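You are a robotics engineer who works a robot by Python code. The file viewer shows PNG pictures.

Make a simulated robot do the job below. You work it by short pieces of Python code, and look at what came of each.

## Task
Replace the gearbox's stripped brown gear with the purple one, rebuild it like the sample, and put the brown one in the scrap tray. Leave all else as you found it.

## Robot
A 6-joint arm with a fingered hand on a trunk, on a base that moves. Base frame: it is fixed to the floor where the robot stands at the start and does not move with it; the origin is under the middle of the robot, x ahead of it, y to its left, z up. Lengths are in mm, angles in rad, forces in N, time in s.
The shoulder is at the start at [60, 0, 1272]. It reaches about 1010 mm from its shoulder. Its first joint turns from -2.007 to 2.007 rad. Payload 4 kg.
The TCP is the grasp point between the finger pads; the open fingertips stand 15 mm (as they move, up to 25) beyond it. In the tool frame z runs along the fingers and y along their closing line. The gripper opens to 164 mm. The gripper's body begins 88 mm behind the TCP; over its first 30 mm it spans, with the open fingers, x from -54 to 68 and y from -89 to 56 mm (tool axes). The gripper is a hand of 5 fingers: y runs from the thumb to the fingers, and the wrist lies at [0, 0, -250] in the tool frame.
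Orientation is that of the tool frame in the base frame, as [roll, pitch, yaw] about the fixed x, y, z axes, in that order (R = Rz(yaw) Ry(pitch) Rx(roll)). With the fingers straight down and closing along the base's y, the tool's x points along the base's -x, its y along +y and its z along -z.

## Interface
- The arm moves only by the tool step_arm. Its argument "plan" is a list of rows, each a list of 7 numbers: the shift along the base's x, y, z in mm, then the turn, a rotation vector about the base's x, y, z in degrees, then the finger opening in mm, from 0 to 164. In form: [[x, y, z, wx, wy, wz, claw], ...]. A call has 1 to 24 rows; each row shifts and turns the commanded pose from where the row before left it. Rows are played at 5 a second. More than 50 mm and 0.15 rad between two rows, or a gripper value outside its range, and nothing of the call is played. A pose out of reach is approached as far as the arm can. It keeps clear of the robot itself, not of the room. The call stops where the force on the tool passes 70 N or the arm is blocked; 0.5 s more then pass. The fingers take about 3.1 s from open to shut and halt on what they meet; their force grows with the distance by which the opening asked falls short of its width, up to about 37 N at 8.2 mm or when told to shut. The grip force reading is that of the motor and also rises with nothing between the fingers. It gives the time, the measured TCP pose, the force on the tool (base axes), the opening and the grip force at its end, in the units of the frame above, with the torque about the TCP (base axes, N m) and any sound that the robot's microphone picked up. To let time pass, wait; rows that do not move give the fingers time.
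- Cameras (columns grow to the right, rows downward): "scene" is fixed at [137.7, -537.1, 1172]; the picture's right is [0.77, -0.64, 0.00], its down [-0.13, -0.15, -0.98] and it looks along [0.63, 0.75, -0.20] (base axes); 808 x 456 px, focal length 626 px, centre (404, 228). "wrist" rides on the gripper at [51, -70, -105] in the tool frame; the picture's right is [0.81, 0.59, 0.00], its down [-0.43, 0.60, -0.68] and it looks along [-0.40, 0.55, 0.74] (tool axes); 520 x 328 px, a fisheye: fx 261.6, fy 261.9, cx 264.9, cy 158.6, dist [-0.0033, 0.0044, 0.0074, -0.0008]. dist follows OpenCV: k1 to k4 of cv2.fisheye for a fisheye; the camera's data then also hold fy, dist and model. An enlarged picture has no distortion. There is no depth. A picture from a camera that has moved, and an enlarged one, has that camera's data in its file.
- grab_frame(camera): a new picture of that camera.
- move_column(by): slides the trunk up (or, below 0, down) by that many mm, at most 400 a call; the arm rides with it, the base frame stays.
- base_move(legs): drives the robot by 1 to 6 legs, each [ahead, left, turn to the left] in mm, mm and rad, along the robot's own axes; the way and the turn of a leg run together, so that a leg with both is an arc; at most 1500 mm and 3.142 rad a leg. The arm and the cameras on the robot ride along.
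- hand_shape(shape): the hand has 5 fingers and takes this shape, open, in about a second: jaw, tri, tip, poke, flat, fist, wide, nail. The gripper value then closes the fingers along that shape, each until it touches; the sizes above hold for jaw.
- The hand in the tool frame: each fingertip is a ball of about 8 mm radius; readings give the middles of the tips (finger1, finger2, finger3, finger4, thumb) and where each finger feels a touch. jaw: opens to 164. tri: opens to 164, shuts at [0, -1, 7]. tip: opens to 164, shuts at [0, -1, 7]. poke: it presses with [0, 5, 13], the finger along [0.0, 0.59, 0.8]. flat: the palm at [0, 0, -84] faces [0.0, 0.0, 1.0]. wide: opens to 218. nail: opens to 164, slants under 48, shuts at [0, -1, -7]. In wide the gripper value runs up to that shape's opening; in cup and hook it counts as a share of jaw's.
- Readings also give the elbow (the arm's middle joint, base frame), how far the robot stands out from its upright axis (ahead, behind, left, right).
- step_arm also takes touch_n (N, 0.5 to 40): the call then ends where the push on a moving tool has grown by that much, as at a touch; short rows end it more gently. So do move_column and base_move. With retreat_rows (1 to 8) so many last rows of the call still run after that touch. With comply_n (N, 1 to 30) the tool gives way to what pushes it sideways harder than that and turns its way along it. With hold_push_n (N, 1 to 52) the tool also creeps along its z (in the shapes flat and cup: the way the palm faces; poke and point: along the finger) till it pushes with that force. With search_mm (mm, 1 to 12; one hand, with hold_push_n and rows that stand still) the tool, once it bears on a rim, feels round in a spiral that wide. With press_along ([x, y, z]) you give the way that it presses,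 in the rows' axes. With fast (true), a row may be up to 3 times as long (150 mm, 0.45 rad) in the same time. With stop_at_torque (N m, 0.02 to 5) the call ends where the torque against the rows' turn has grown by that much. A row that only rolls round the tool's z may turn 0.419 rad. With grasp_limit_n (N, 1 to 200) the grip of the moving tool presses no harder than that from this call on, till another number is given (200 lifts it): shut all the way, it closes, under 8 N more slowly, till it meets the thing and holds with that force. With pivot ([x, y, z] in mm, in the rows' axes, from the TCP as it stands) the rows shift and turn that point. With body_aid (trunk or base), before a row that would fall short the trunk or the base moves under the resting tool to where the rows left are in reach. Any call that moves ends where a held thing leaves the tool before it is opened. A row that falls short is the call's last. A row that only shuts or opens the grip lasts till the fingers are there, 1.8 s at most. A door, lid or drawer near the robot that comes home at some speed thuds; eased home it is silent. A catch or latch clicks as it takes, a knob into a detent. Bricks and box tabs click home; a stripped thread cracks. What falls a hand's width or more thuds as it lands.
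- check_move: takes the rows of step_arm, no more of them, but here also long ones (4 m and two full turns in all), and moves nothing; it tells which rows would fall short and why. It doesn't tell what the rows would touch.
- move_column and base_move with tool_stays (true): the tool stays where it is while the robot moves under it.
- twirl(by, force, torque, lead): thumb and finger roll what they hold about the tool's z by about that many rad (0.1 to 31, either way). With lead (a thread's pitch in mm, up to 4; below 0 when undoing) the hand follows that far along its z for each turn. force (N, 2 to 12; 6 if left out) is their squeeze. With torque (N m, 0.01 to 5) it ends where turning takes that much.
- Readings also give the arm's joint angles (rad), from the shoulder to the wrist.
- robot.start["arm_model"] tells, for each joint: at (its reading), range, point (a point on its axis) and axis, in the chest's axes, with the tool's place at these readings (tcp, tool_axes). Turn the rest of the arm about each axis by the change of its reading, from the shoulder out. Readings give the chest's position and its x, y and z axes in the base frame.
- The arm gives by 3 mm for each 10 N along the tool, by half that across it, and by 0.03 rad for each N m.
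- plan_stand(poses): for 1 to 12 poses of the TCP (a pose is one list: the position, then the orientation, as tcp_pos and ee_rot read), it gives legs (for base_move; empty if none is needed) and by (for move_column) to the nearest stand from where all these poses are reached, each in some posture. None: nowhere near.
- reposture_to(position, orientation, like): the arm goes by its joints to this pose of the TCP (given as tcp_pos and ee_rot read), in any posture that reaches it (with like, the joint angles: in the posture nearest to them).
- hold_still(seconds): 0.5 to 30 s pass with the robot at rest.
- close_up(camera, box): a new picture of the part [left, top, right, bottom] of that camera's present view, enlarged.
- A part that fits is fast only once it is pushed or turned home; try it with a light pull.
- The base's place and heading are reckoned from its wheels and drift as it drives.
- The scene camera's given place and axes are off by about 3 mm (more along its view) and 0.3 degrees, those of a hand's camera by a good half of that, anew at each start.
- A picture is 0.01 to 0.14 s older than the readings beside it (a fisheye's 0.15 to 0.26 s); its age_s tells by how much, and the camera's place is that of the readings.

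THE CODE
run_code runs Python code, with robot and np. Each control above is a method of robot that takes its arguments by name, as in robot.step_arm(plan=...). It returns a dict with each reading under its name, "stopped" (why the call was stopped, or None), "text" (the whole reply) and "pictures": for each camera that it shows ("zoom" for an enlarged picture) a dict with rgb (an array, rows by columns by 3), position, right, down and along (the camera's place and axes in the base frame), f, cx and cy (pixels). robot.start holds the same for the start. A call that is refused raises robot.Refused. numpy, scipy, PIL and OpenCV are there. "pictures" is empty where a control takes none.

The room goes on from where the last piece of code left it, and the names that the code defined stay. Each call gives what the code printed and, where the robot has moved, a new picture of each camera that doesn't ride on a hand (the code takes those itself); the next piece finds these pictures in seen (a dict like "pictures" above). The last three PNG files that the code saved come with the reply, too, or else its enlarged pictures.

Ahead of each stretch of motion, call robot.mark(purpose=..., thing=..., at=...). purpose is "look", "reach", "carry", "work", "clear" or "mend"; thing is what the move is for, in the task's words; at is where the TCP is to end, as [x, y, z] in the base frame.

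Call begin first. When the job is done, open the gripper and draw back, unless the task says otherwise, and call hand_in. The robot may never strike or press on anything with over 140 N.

Request:
begin()

```text
The code runs in /workdir/runs/start0.
time: 0.0
tcp_pos: [500.8, -134.5, 1096.0]
ee_rot: [3.14, -0.001, -3.141]
force: [0.7, 0.1, 0.7]
torque: [0.02, 0.02, 0.02]
opening: 164.1
finger_force: 0.1
shape: jaw
fingertips: [[85.2, -28.0, 7.7], [52.4, 72.7, 7.0], [-53.3, 73.0, 7.0], [-84.7, -27.1, 6.3], [-0.6, -90.1, 7.1]]
joint angles: [0.3, 0.295, 0.0, 2.039, 0.0, 0.808, -1.871]
elbow: [195.2, -41.2, 1599.2]
trunk travel left (down, up): [-800.0, 190.0]
robot x, y, heading: [2.9, -2.0, -0.002]
stands out: [596.0, 308.0, 308.0, 308.0]
chest position: [2.3, 0.8, 1272.3]
chest axes: [[1.0, 0.0, -0.0012], [0.0, 1.0, -0.0004], [0.0012, 0.0004, 1.0]]
at 0 s; pictures: scene
```

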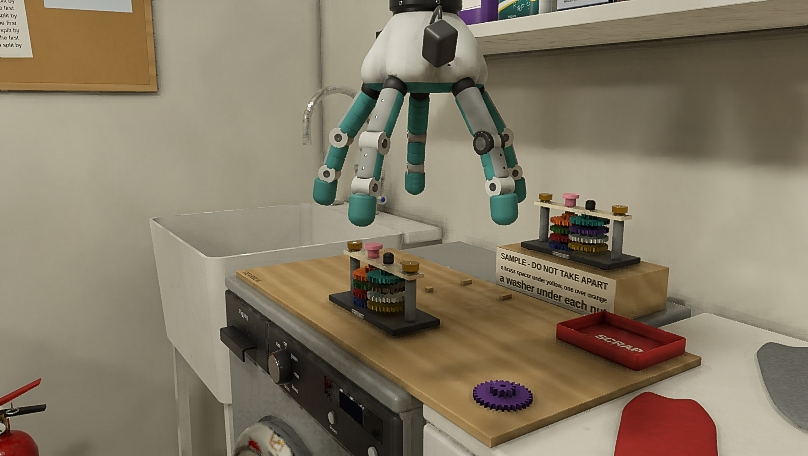

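```python
from PIL import Image
import json
def save(p,name):
    Image.fromarray(p['rgb']).save(name)
def cam(p): return {k:(v if k!='rgb' else v.shape) for k,v in p.items()}
print({k:v for k,v in robot.start.items() if k not in('pictures',)})
for k,p in robot.start['pictures'].items(): print(k,cam(p))
a=robot.close_up(camera='scene',box=[320,225,455,345]); save(a['pictures']['zoom'],'a.png'); print(cam(a['pictures']['zoom']))
b=robot.close_up(camera='scene',box=[490,180,680,325]); save(b['pictures']['zoom'],'b.png')
w=robot.grab_frame(camera='wrist'); save(w['pictures']['wrist'],'w.png'); print(cam(w['pictures']['wrist']))
```

```text
{'stopped': None, 'text': 'time: 0.0\ntcp_pos: [500.8, -134.5, 1096.0]\nee_rot: [3.14, -0.001, -3.141]\nforce: [0.7, 0.1, 0.7]\ntorque: [0.02, 0.02, 0.02]\nopening: 164.1\nfinger_force: 0.1\nshape: jaw\nfingertips: [[85.2, -28.0, 7.7], [52.4, 72.7, 7.0], [-53.3, 73.0, 7.0], [-84.7, -27.1, 6.3], [-0.6, -90.1, 7.1]]\njoint angles: [0.3, 0.295, 0.0, 2.039, 0.0, 0.808, -1.871]\nelbow: [195.2, -41.2, 1599.2]\ntrunk travel left (down, up): [-800.0, 190.0]\nrobot x, y, heading: [2.9, -2.0, -0.002]\nstands out: [596.0, 308.0, 308.0, 308.0]\nchest position: [2.3, 0.8, 1272.3]\nchest axes: [[1.0, 0.0, -0.0012], [0.0, 1.0, -0.0004], [0.0012, 0.0004, 1.0]]', 'time': 0.0, 'tcp_pos': [500.8, -134.5, 1096.0], 'ee_rot': [3.14, -0.001, -3.141], 'force': [0.7, 0.1, 0.7], 'torque': [0.02, 0.02, 0.02], 'opening': 164.1, 'finger_force': 0.1, 'shape': 'jaw', 'fingertips': [[85.2, -28.0, 7.7], [52.4, 72.7, 7.0], [-53.3, 73.0, 7.0], [-84.7, -27.1, 6.3], [-0.6, -90.1, 7.1]], 'joint angles': [0.3, 0.295, 0.0, 2.039, 0.0, 0.808, -1.871], 'elbow': [195.2, -41.2, 1599.2], 'trunk travel left (down, up)': [-800.0, 190.0], 'robot x, y, heading': [2.9, -2.0, -0.002], 'stands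 out': [596.0, 308.0, 308.0, 308.0], 'chest position': [2.3, 0.8, 1272.3], 'chest axes': [[1.0, 0.0, -0.0012], [0.0, 1.0, -0.0004], [0.0012, 0.0004, 1.0]], 'arm_model': {'at': [0.30037, 0.29548, 0.0, 2.03872, -0.00017, 0.80739, -1.87134], 'range': [[-1.95477, 1.95477], [-0.31416, 2.70526], [0.0, 0.0], [0.03491, 2.56563], [-2.86234, 2.86234], [-1.41372, 1.41372], [-3.00197, 3.00197]], 'point': [[58.6, -0.5, -99.6], [58.5, -0.5, 0.4], [87.8, -9.7, 101.7], [191.9, -42.1, 326.7], [306.9, -77.7, 265.5], [496.9, -136.4, 75.7], [496.9, -136.4, 5.7]], 'axis': [[0.0012, 0.0004, -1.0], [0.296, 0.9552, 0.0007], [0.0, 0.0, 0.0], [0.296, 0.9552, 0.0007], [0.691, -0.2136, -0.6906], [0.2959, 0.9552, 0.0006], [0.0012, 0.0003, -1.0]], 'slides': [False, False, False, False, False, False, False], 'tcp': [497.2, -136.3, -174.4], 'tool_axes': [[-1.0, -0.0001, -0.0012], [-0.0001, 1.0, 0.0003], [0.0012, 0.0003, -1.0]]}}
scene {'position': array([ 137.7, -537.1, 1172. ]), 'right': array([ 0.7661, -0.6427,  0.    ]), 'down': array([-0.1254, -0.1495, -0.9808]), 'along': array([ 0.6304,  0.7514, -0.1952]), 'f': 626.4, 'cx': 404.0, 'cy': 228.0, 'age_s': 0.141, 'rgb': (456, 808, 3)}
wrist {'position': array([ 449.5, -203.8, 1199.8]), 'right': array([-0.8094,  0.5873,  0.001 ]), 'down': array([0.4334, 0.5964, 0.6756]), 'along': array([ 0.3962,  0.5473, -0.7372]), 'f': 261.6, 'cx': 264.9, 'cy': 158.6, 'fy': 261.9, 'dist': array([-0.0033,  0.0044,  0.0074, -0.0008]), 'model': 'fisheye', 'age_s': 0.212, 'rgb': (328, 520, 3)}
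{'position': array([ 137.7, -537.1, 1172. ]), 'right': array([ 0.7661, -0.6427,  0.    ]), 'down': array([-0.1254, -0.1495, -0.9808]), 'along': array([ 0.6304,  0.7514, -0.1952]), 'f': 2380.4, 'cx': 466.7, 'cy': 11.4, 'age_s': 0.141, 'rgb': (456, 808, 3)}
{'position': array([ 449.5, -203.8, 1199.8]), 'right': array([-0.8094,  0.5873,  0.001 ]), 'down': array([0.4334, 0.5964, 0.6756]), 'along': array([ 0.3962,  0.5473, -0.7372]), 'f': 261.6, 'cx': 264.9, 'cy': 158.6, 'fy': 261.9, 'dist': array([-0.0033,  0.0044,  0.0074, -0.0008]), 'model': 'fisheye', 'age_s': 0.212, 'rgb': (328, 520, 3)}
at 0 s; pictures: a.png, b.png, w.png
```

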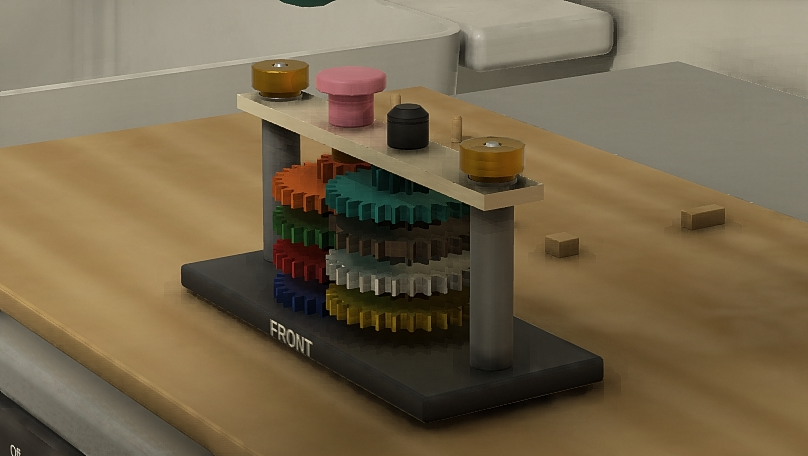

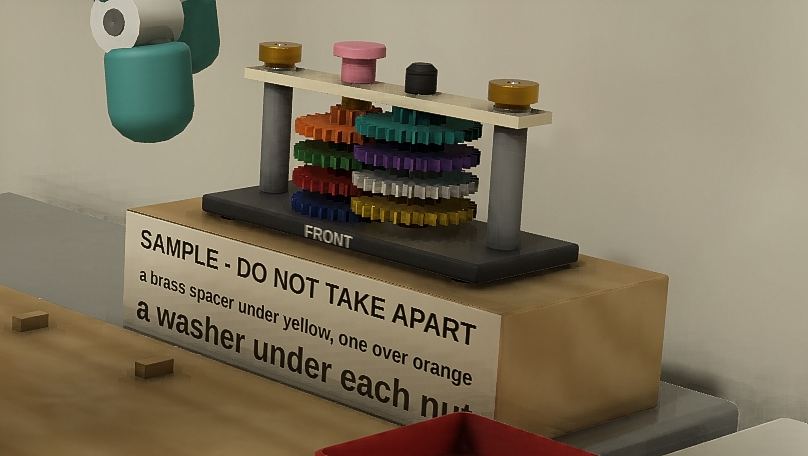

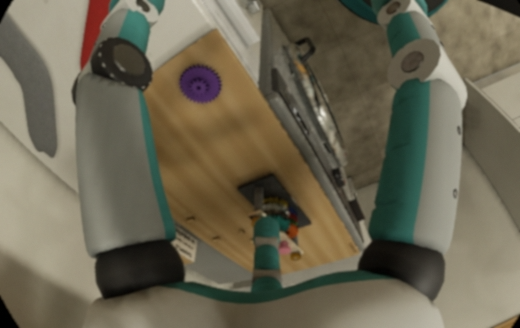

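```python
def zoom(camera,box,name,scale=1):
    a=robot.close_up(camera=camera,box=box); p=a['pictures']['zoom']
    im=Image.fromarray(p['rgb'])
    if scale!=1: im=im.resize((int(im.width*scale),int(im.height*scale)),Image.LANCZOS)
    im.save(name); return p
z1=zoom('scene',[322,235,447,305],'a.png',2)
z2=zoom('scene',[520,187,655,263],'b.png',2)
z3=zoom('scene',[395,235,535,314],'c.png',2)
print(cam(z1),cam(z2),cam(z3))
```

```text
{'position': array([ 137.7, -537.1, 1172. ]), 'right': array([ 0.7661, -0.6427,  0.    ]), 'down': array([-0.1254, -0.1495, -0.9808]), 'along': array([ 0.6304,  0.7514, -0.1952]), 'f': 4049.2, 'cx': 530.0, 'cy': -43.5, 'age_s': 0.141, 'rgb': (456, 808, 3)} {'position': array([ 137.7, -537.1, 1172. ]), 'right': array([ 0.7661, -0.6427,  0.    ]), 'down': array([-0.1254, -0.1495, -0.9808]), 'along': array([ 0.6304,  0.7514, -0.1952]), 'f': 3749.3, 'cx': -694.3, 'cy': 246.0, 'age_s': 0.141, 'rgb': (456, 808, 3)} {'position': array([ 137.7, -537.1, 1172. ]), 'right': array([ 0.7661, -0.6427,  0.    ]), 'down': array([-0.1254, -0.1495, -0.9808]), 'along': array([ 0.6304,  0.7514, -0.1952]), 'f': 3615.4, 'cx': 51.9, 'cy': -40.4, 'age_s': 0.141, 'rgb': (456, 808, 3)}
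at 0 s; pictures: a.png, b.png, c.png
```

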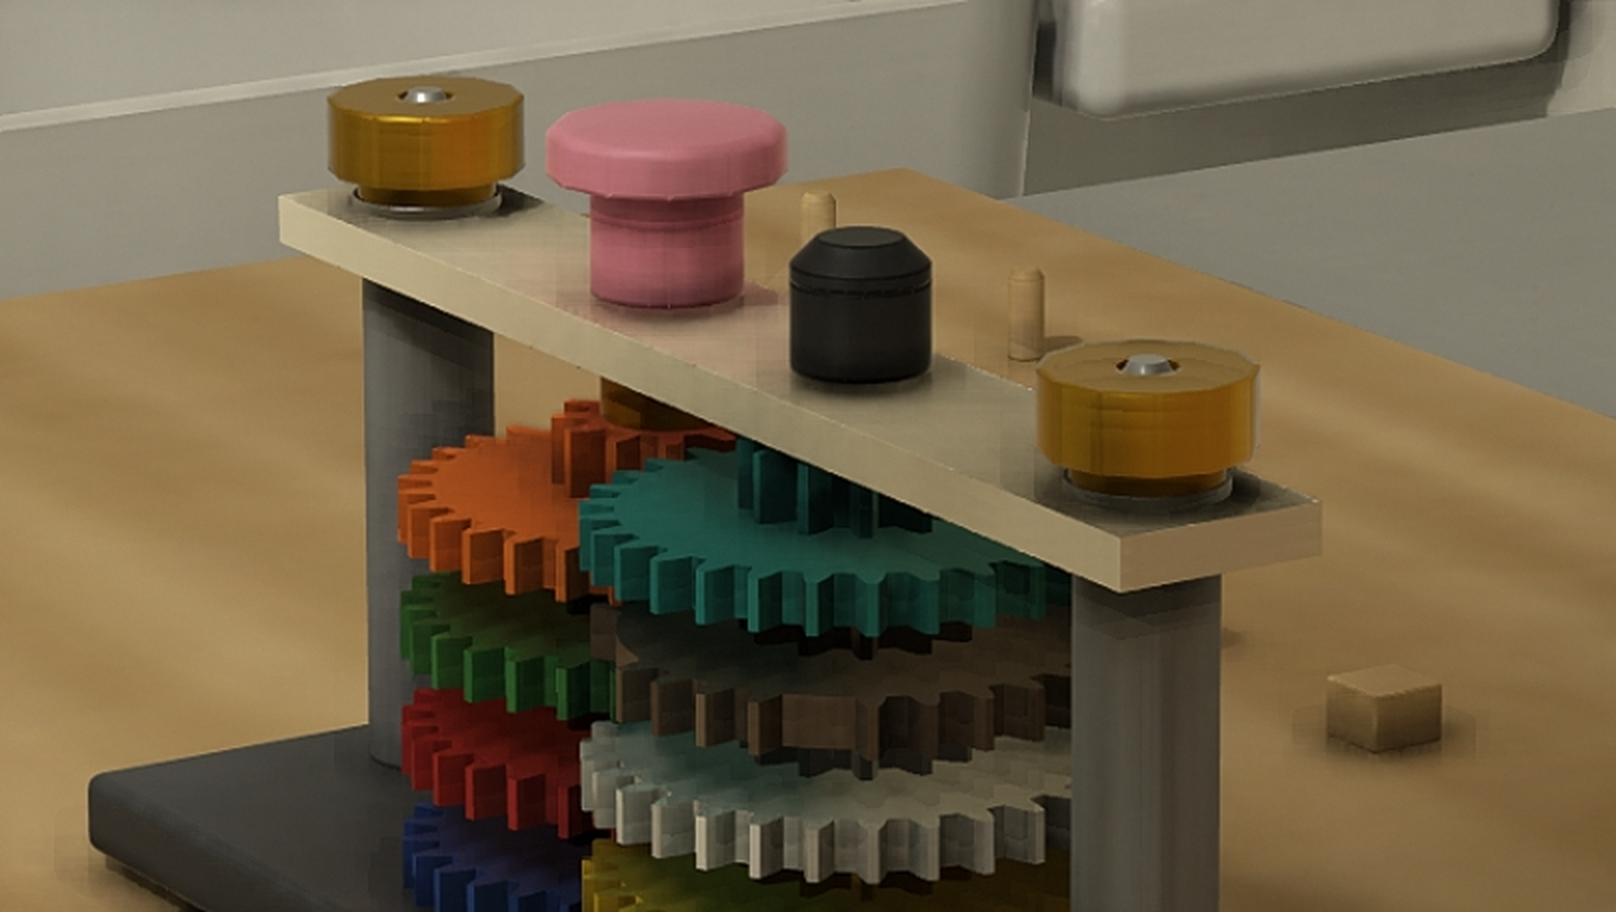

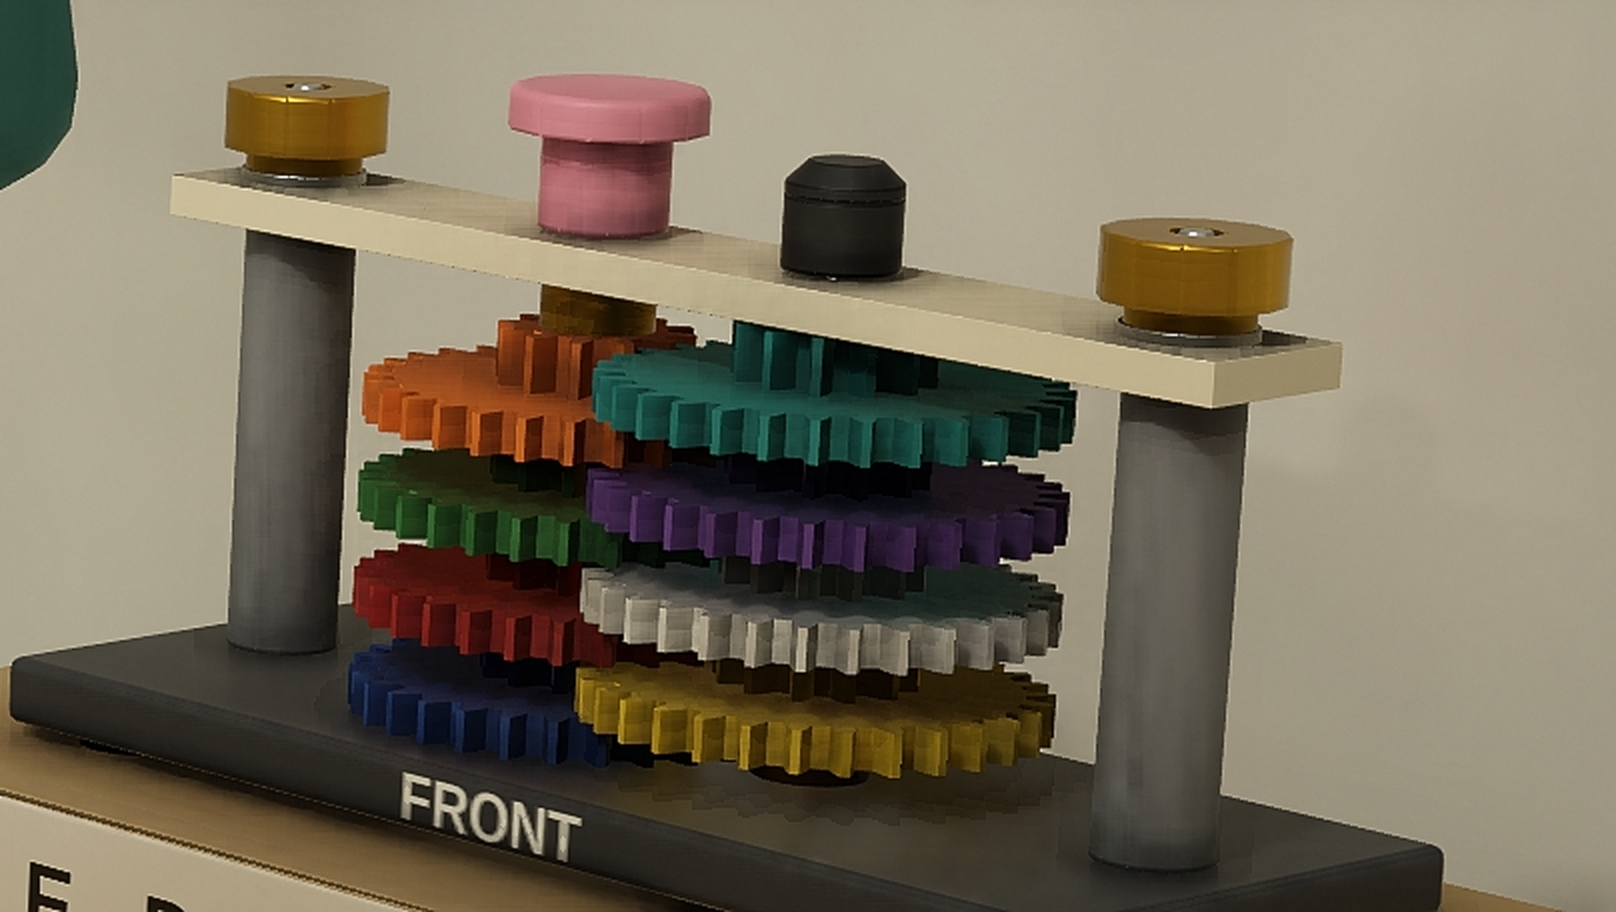

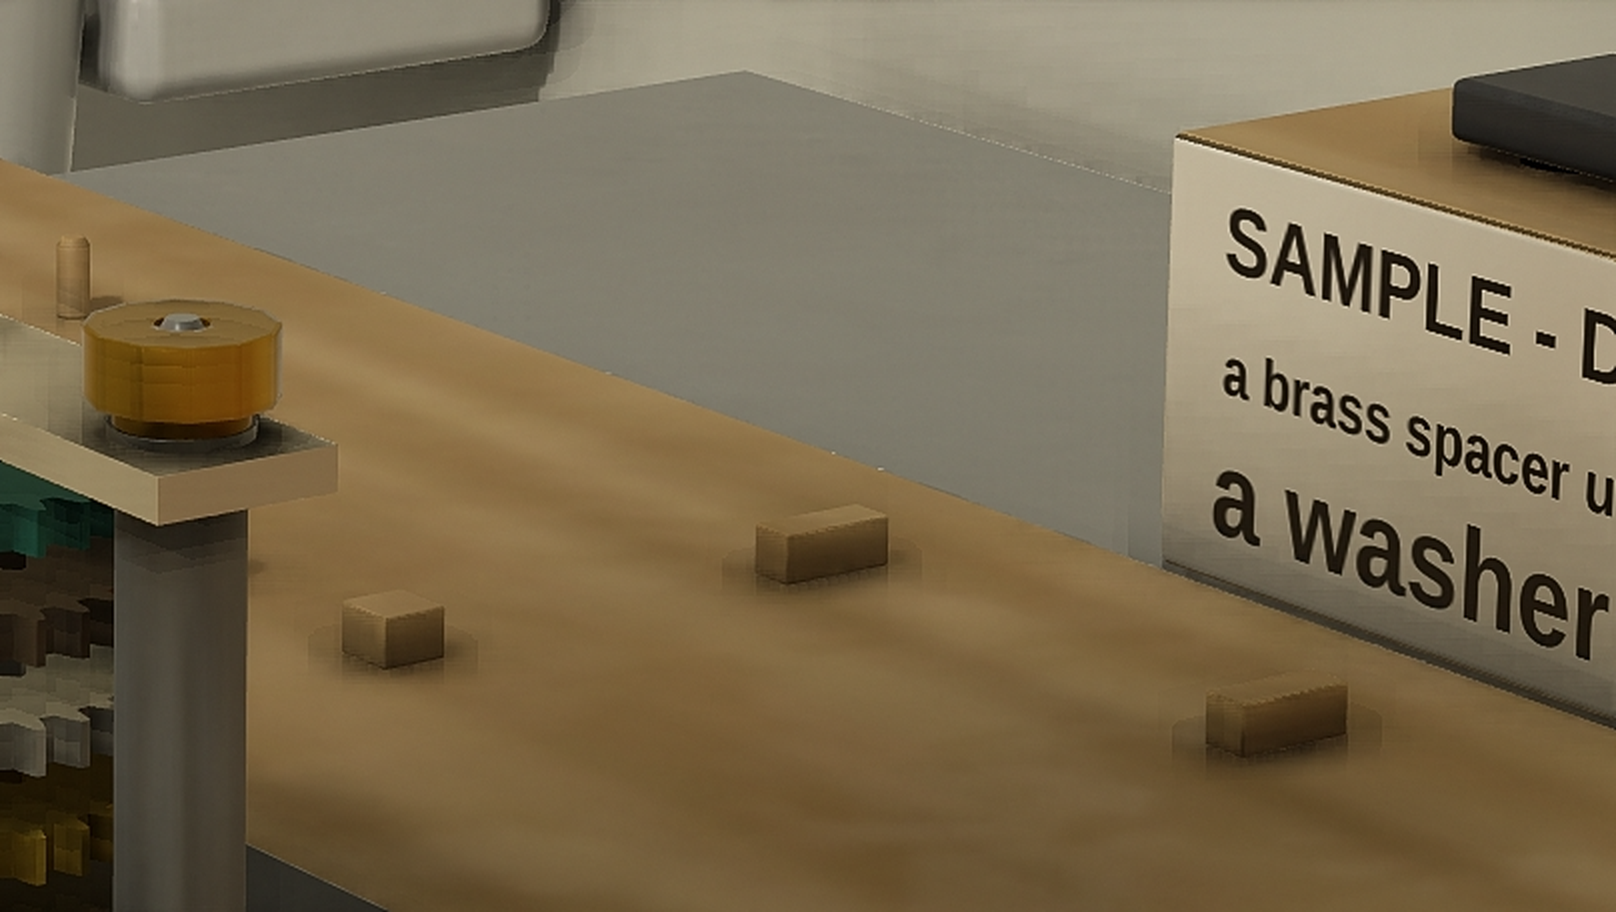

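```python
z4=zoom('scene',[440,355,575,431],'a.png',2)
z5=zoom('scene',[230,230,430,343],'b.png',2)
z6=zoom('wrist',[160,150,370,285],'c.png',2)
print(cam(z4),cam(z5),cam(z6))
```

```text
{'position': array([ 137.7, -537.1, 1172. ]), 'right': array([ 0.7661, -0.6427,  0.    ]), 'down': array([-0.1254, -0.1495, -0.9808]), 'along': array([ 0.6304,  0.7514, -0.1952]), 'f': 3749.3, 'cx': -215.5, 'cy': -759.6, 'age_s': 0.141, 'rgb': (456, 808, 3)} {'position': array([ 137.7, -537.1, 1172. ]), 'right': array([ 0.7661, -0.6427,  0.    ]), 'down': array([-0.1254, -0.1495, -0.9808]), 'along': array([ 0.6304,  0.7514, -0.1952]), 'f': 2527.9, 'cx': 702.6, 'cy': -8.1, 'age_s': 0.141, 'rgb': (456, 808, 3)} {'position': array([ 449.5, -203.8, 1199.8]), 'right': array([-0.8094,  0.5873,  0.001 ]), 'down': array([0.4334, 0.5964, 0.6756]), 'along': array([ 0.3962,  0.5473, -0.7372]), 'f': 560.3, 'cx': 259.4, 'cy': 113.2, 'age_s': 0.212, 'rgb': (520, 520, 3)}
at 0 s; pictures: a.png, b.png, c.png
```

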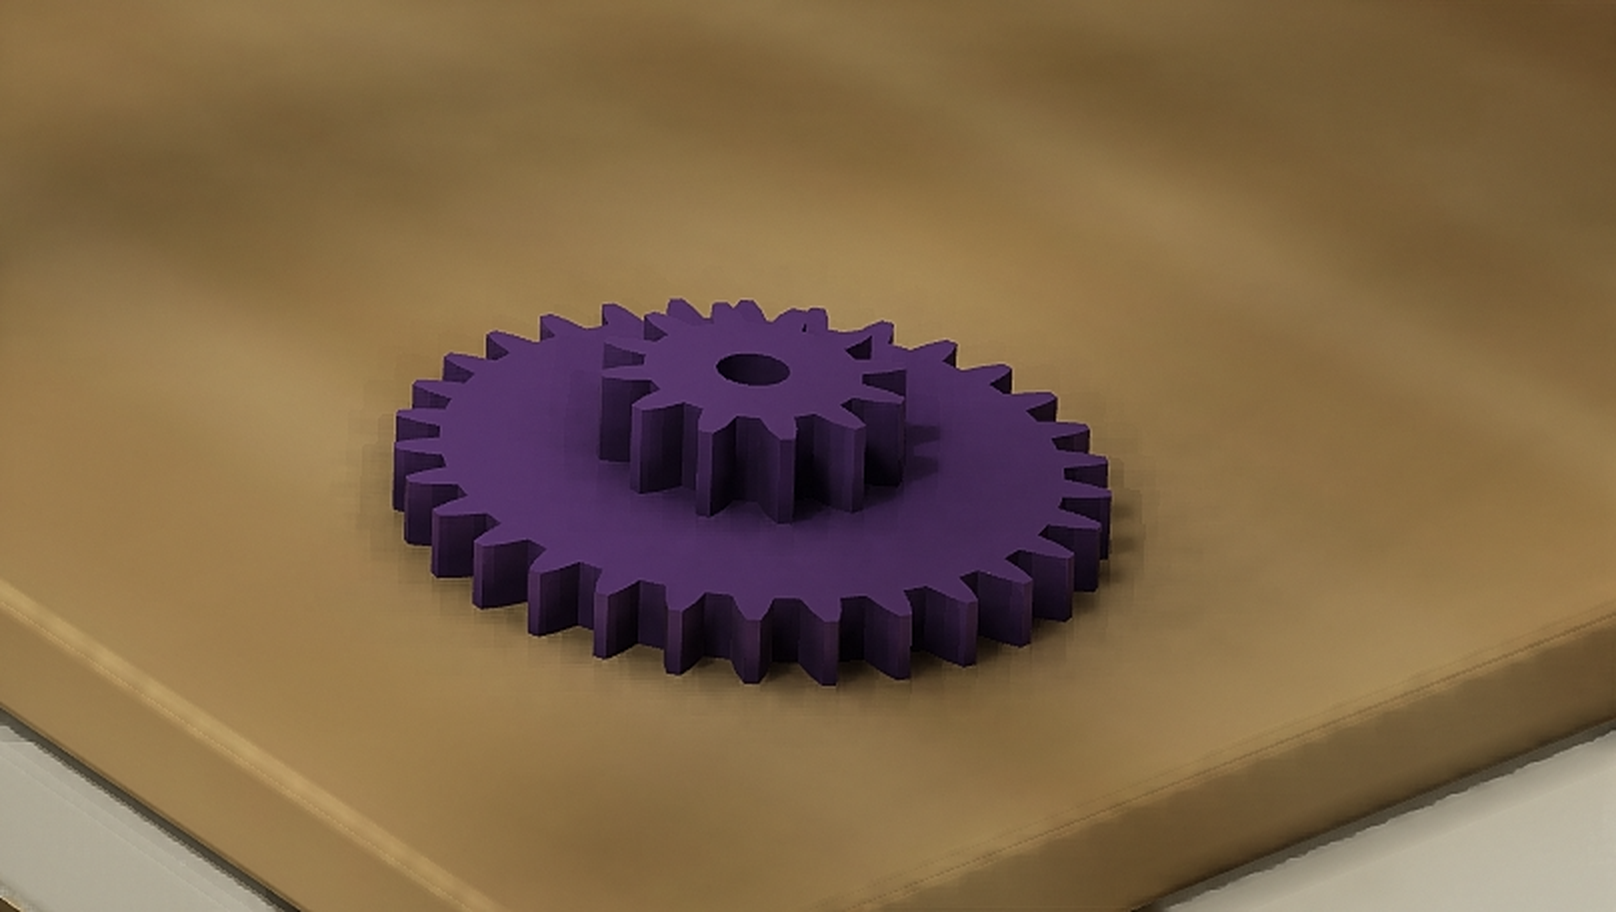

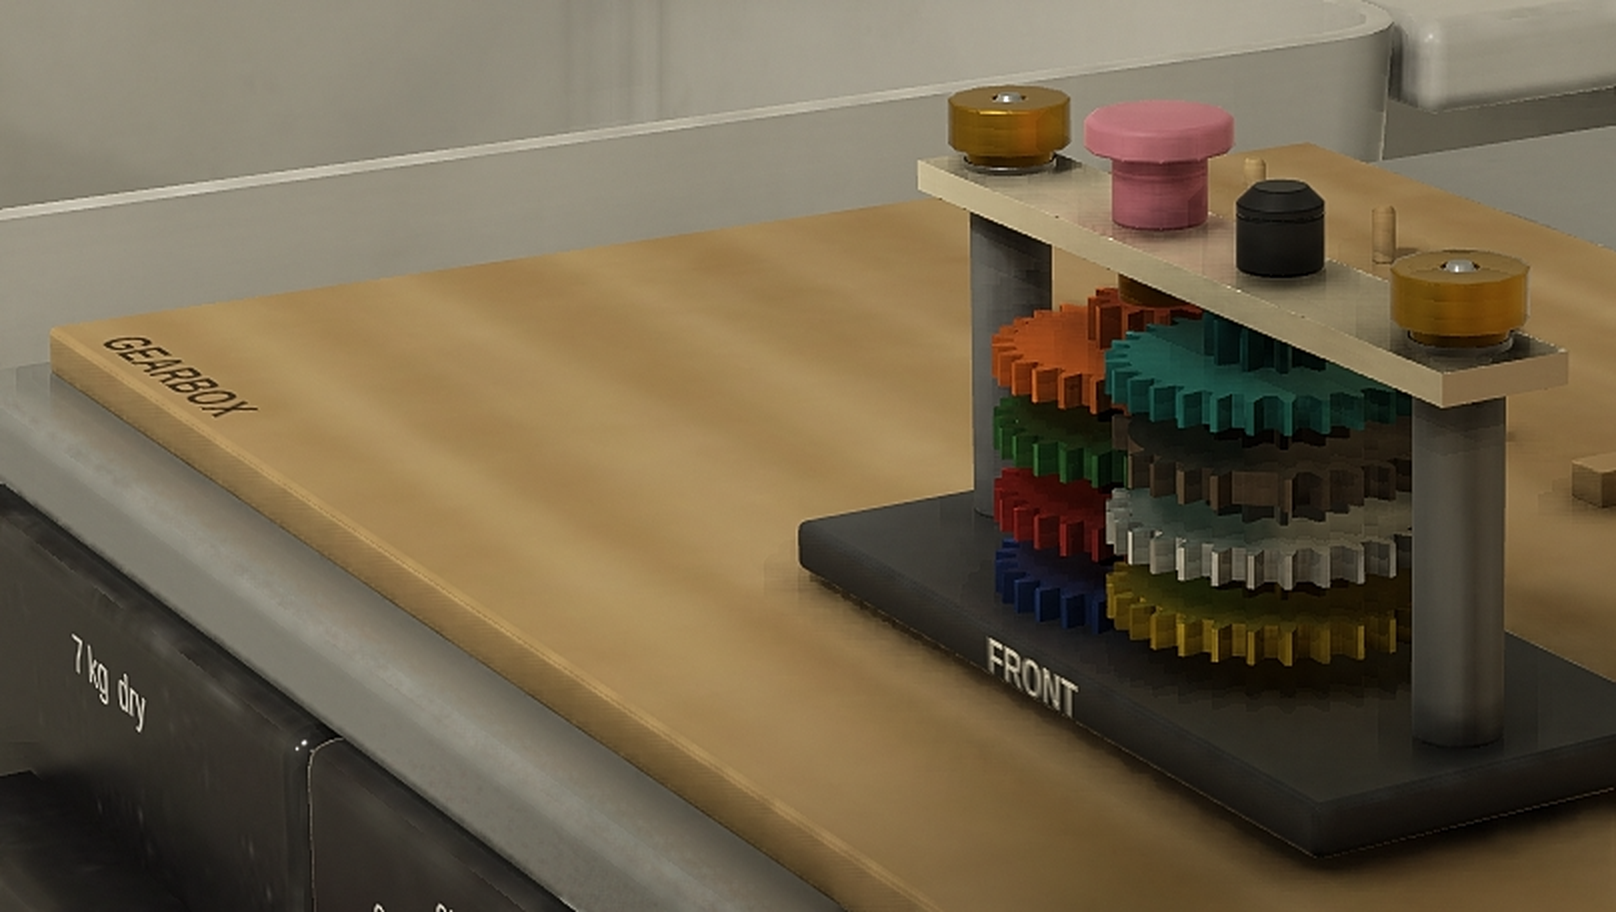

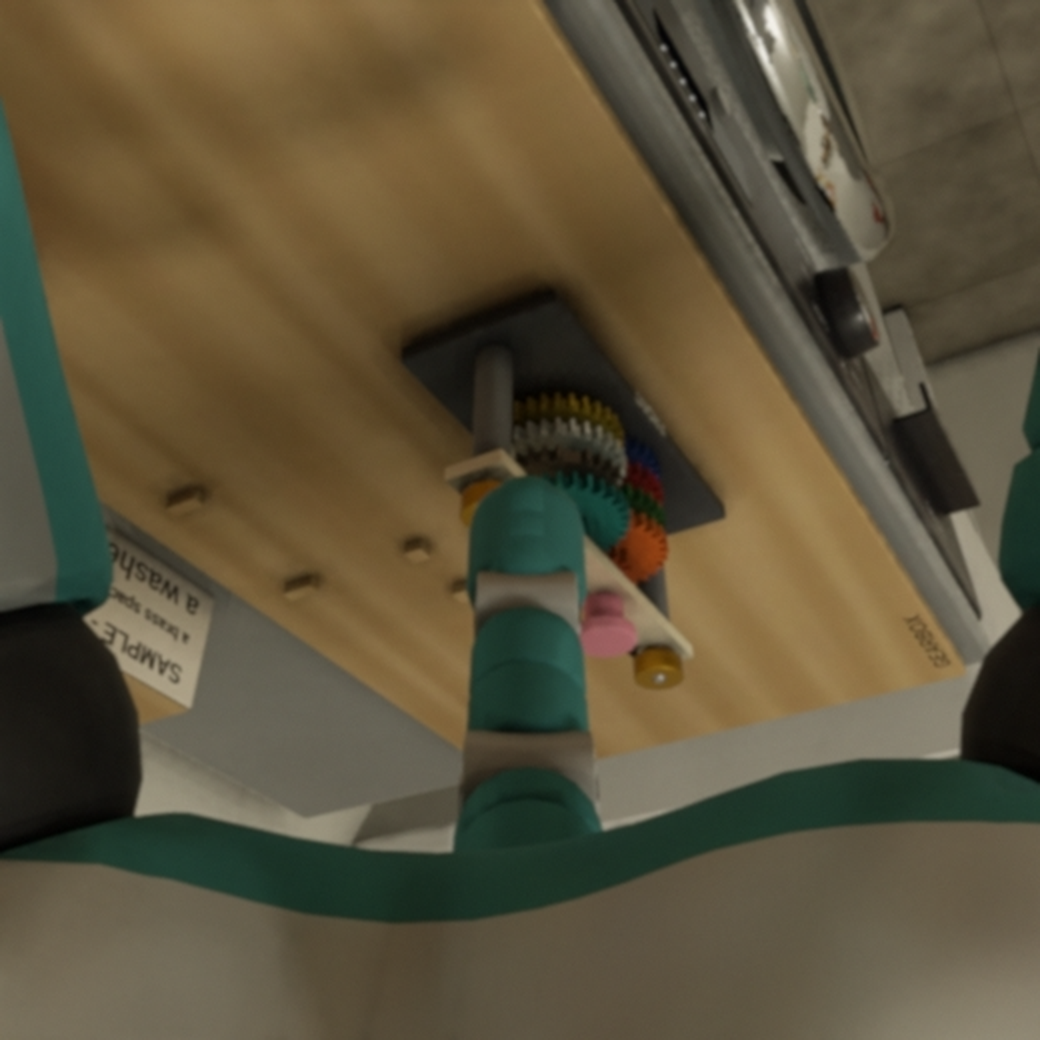

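```python
def ray(p,u,v,s=1):
    u=u/s; v=v/s
    if p.get('model')=='fisheye':
        import cv2
        K=np.array([[p['f'],0,p['cx']],[0,p['fy'],p['cy']],[0,0,1.]])
        x,y=cv2.fisheye.undistortPoints(np.array([[[u,v]]],float),K,np.array(p['dist'],float))[0,0]
    else:
        x=(u-p['cx'])/p['f']; y=(v-p['cy'])/p['f']
    d=np.array(p['along'])+x*np.array(p['right'])+y*np.array(p['down'])
    return np.array(p['position'],float),d/np.linalg.norm(d)
def tri(*rs):
    A=np.zeros((3,3));b=np.zeros(3)
    for o,d in rs:
        M=np.eye(3)-np.outer(d,d);A+=M;b+=M@o
    x=np.linalg.solve(A,b)
    return x.round(1),[round(float(np.linalg.norm(np.cross(x-o,d))),2) for o,d in rs]
def onz(r,z):
    o,d=r; return (o+d*(z-o[2])/d[2]).round(1)
def proj(p,X,s=1):
    v=np.array(X,float)-p['position']
    x=v@p['right'];y=v@p['down'];z=v@p['along']
    if p.get('model')=='fisheye':
        r=np.hypot(x,y);t=np.arctan2(r,z);k=p['dist']
        td=t*(1+k[0]*t**2+k[1]*t**4+k[2]*t**6+k[3]*t**8)
        return np.array([p['cx']+p['f']*td*x/r,p['cy']+p['fy']*td*y/r])*s
    return np.array([p['cx']+p['f']*x/z,p['cy']+p['f']*y/z])*s
print('studL',tri(ray(z6,660,678,2),ray(z1,425,92,2)))
print('baseFR',tri(ray(z6,556,297,2),ray(z5,1320,803,2)))
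print('baseFL',tri(ray(z6,724,514,2),ray(z5,801,523,2)))
print('plateFL',tri(ray(z6,692,657,2),ray(z1,280,196,2)))
print('plateBR',tri(ray(z6,446,476,2),ray(z1,1321,500,2)))
print('boardFL',tri(ray(z6,965,672,2),ray(z5,52,329,2)))
print('pink',tri(ray(z6,609,636,2),ray(z1,667,124,2)))
z7=zoom('wrist',[160,20,260,120],'a.png',2)
z8=zoom('scene',[540,295,710,391],'b.png',2)
print(cam(z7))
```

```text
studL (array([690.6, 240.2, 960.6]), [0.43, 0.43])
baseFR (array([633.5,  76. , 877.9]), [0.28, 0.28])
baseFL (array([654.8, 260.4, 876.9]), [1.13, 1.13])
plateFL (array([682.4, 258.9, 945.6]), [0.64, 0.64])
plateBR (array([685.3,  73.5, 946.2]), [0.23, 0.23])
boardFL (array([625.5, 528.8, 864.6]), [1.74, 1.74])
pink (array([679.8, 178.5, 969.1]), [0.03, 0.03])
{'position': array([ 449.5, -203.8, 1199.8]), 'right': array([-0.8094,  0.5873,  0.001 ]), 'down': array([0.4334, 0.5964, 0.6756]), 'along': array([ 0.3962,  0.5473, -0.7372]), 'f': 1094.4, 'cx': 528.7, 'cy': 682.4, 'age_s': 0.212, 'rgb': (520, 520, 3)}
at 0 s; pictures: a.png, b.png
```

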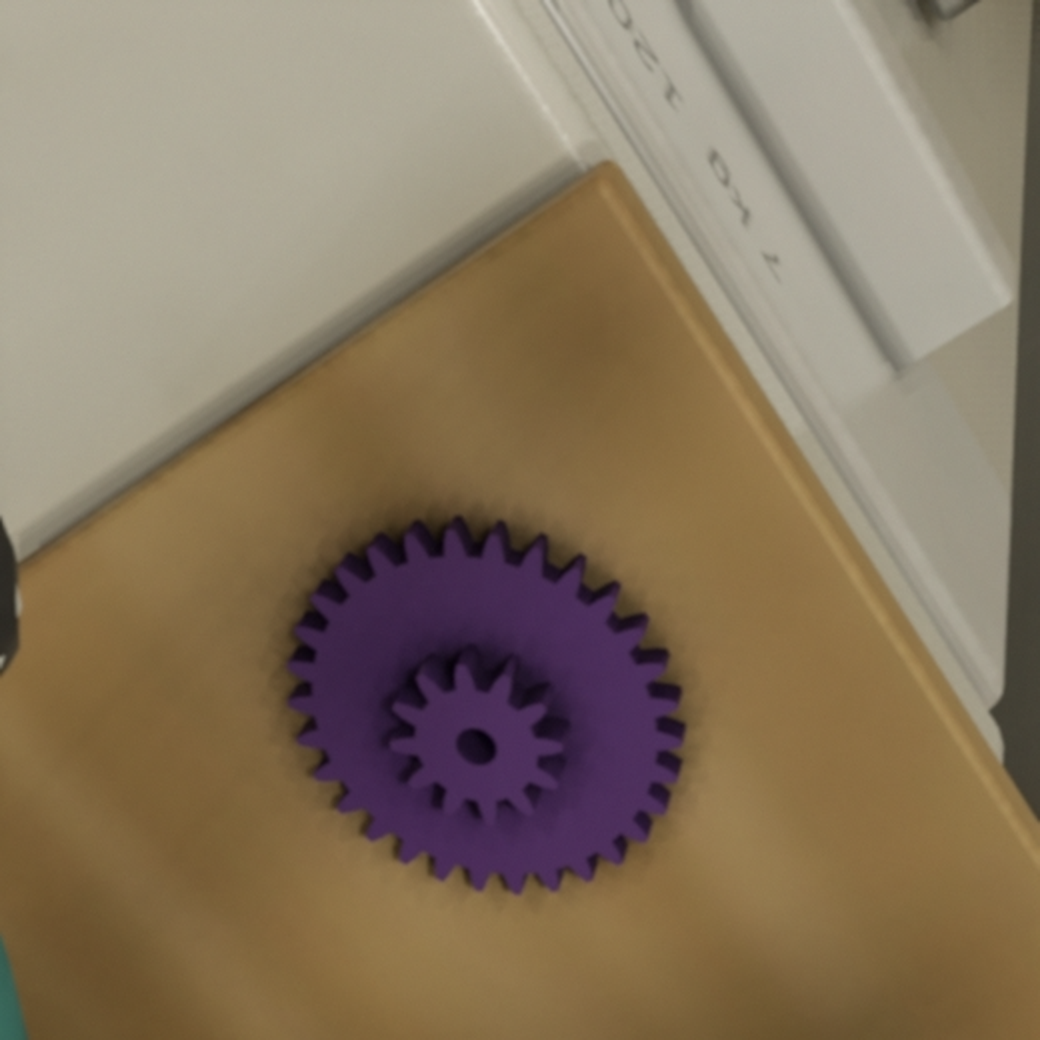

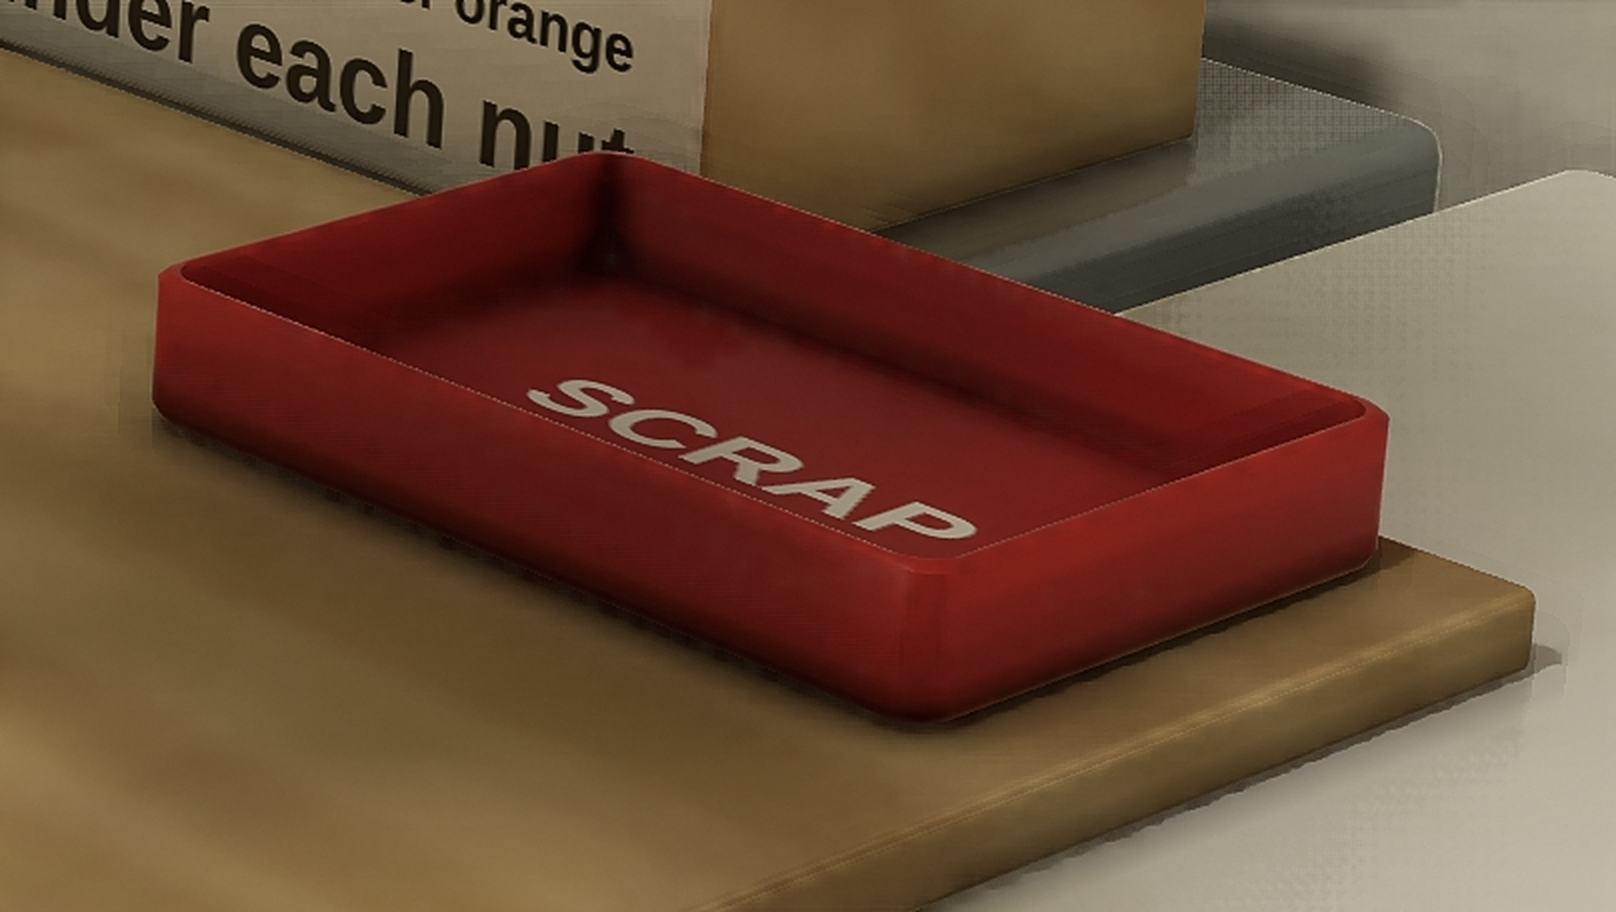

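```python
print('purple hole',tri(ray(z7,476,746,2),ray(z4,753,369,2)))
S0=robot.start['pictures']['scene']
print('board FR',tri(ray(z7,609,168,2),ray(S0,492,443)))
zb=863
for n,(u,v) in dict(BR=(1533,592),trayFR=(930,728),trayFL=(153,412),trayBR=(1380,562)).items(): print(n,onz(ray(z8,u,v,2),zb))
print('BL',onz(ray(z5,1306,143,2),zb))
print('peg2',onz(ray(z1,1026,357,2),zb))
z3pts=dict(blk1=(390,655),blk2=(820,570),blk3=(1275,740),peg2=(73,315))
for n,(u,v) in z3pts.items(): print(n,onz(ray(z3,u,v,2),zb))
print('blk1 top',tri(ray(z6,416,550,2),ray(z3,393,603,2)))
print('blk2 top',tri(ray(z6,300,590,2),ray(z3,821,521,2)))
print('blk3 top',tri(ray(z6,185,503,2),ray(z3,1277,689,2)))
print('blk4',onz(ray(z6,459,592,2),871))
for n,(u,v) in dict(pFL=(280,196),pFR=(1119,537),pBR=(1321,500),washL=(425,203),pinkbase=(667,290),black=(861,366),washR=(1146,487)).items(): print(n,onz(ray(z1,u,v,2),946))
# scale
for n,X in dict(L=(690.6,240.2,960),P=(680,178,960),R=(673,85,955)).items():
    print(n,(np.array(X)-z1['position'])@z1['along']/z1['f']/2)
print('purp',(np.array([610,-140,875])-z4['position'])@z4['along']/z4['f']/2)
```

```text
purple hole (array([ 620.5, -126.1,  875.3]), [0.24, 0.24])
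board FR (array([ 551.5, -172.9,  854.8]), [0.85, 0.85])
BR [ 890.  -214.2  863. ]
trayFR [ 790.6 -186.1  863. ]
trayFL [804.7 -59.3 863. ]
trayBR [ 884.5 -196.6  863. ]
BL [973.4 500.7 863. ]
peg2 [907.6 388.6 863. ]
blk1 [816.4 207.4 863. ]
blk2 [895.3 197.9 863. ]
blk3 [883.9  98.3 863. ]
peg2 [907.8 389.  863. ]
blk1 top (array([804.8, 193.7, 876.2]), [0.27, 0.27])
blk2 top (array([886.5, 189.7, 874.1]), [0.22, 0.22])
blk3 top (array([877.1,  93.6, 872.6]), [0.94, 0.94])
blk4 [819.  248.2 871. ]
pFL [681.6 258.7 946. ]
pFR [660.5  76.5 946. ]
pBR [686.   73.8 946. ]
washL [692.9 244.4 946. ]
pinkbase [688.8 190.7 946. ]
black [684.1 148.7 946. ]
washR [675.3  89.5 946. ]
L 0.120269902696829
P 0.11367362195001482
R 0.10462035216832954
purp 0.08722871736057397
at 0 s; pictures: none, as the robot has not moved
```

```python
print('machine back corner',onz(ray(z8,1430,125,2),848), 'dryer back',onz(ray(z8,1580,170,2),848))
print('knob',tri(ray(z6,870,322,2),ray(S0,272,367)))
z9=zoom('scene',[200,280,480,456],'a.png',2)
z10=zoom('wrist',[250,0,400,220],'b.png',2)
z11=zoom('scene',[360,0,808,200],'c.png',2)
P=[[680,240,960],[670,85,960],[620,-126,870],[843,-127,880],[882,142,880],[900,389,880]]
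for ps in (P,P[:-1]):
    r=robot.plan_stand(poses=[p+[np.pi,0,np.pi] for p in ps]); print(r['text'])
```

```text
machine back corner [1112.4  -94.2  848. ] dryer back [1108.5 -121.4  848. ]
knob (array([562.1, 285.1, 774.8]), [0.51, 0.51])
legs: [[225.0, 0.0, 0.0], [0.0, 0.0, 0.262]]
by: -100.0
legs: [[225.0, 0.0, 0.0]]
by: -100.0
at 0 s; pictures: scene, a.png, b.png, c.png
```

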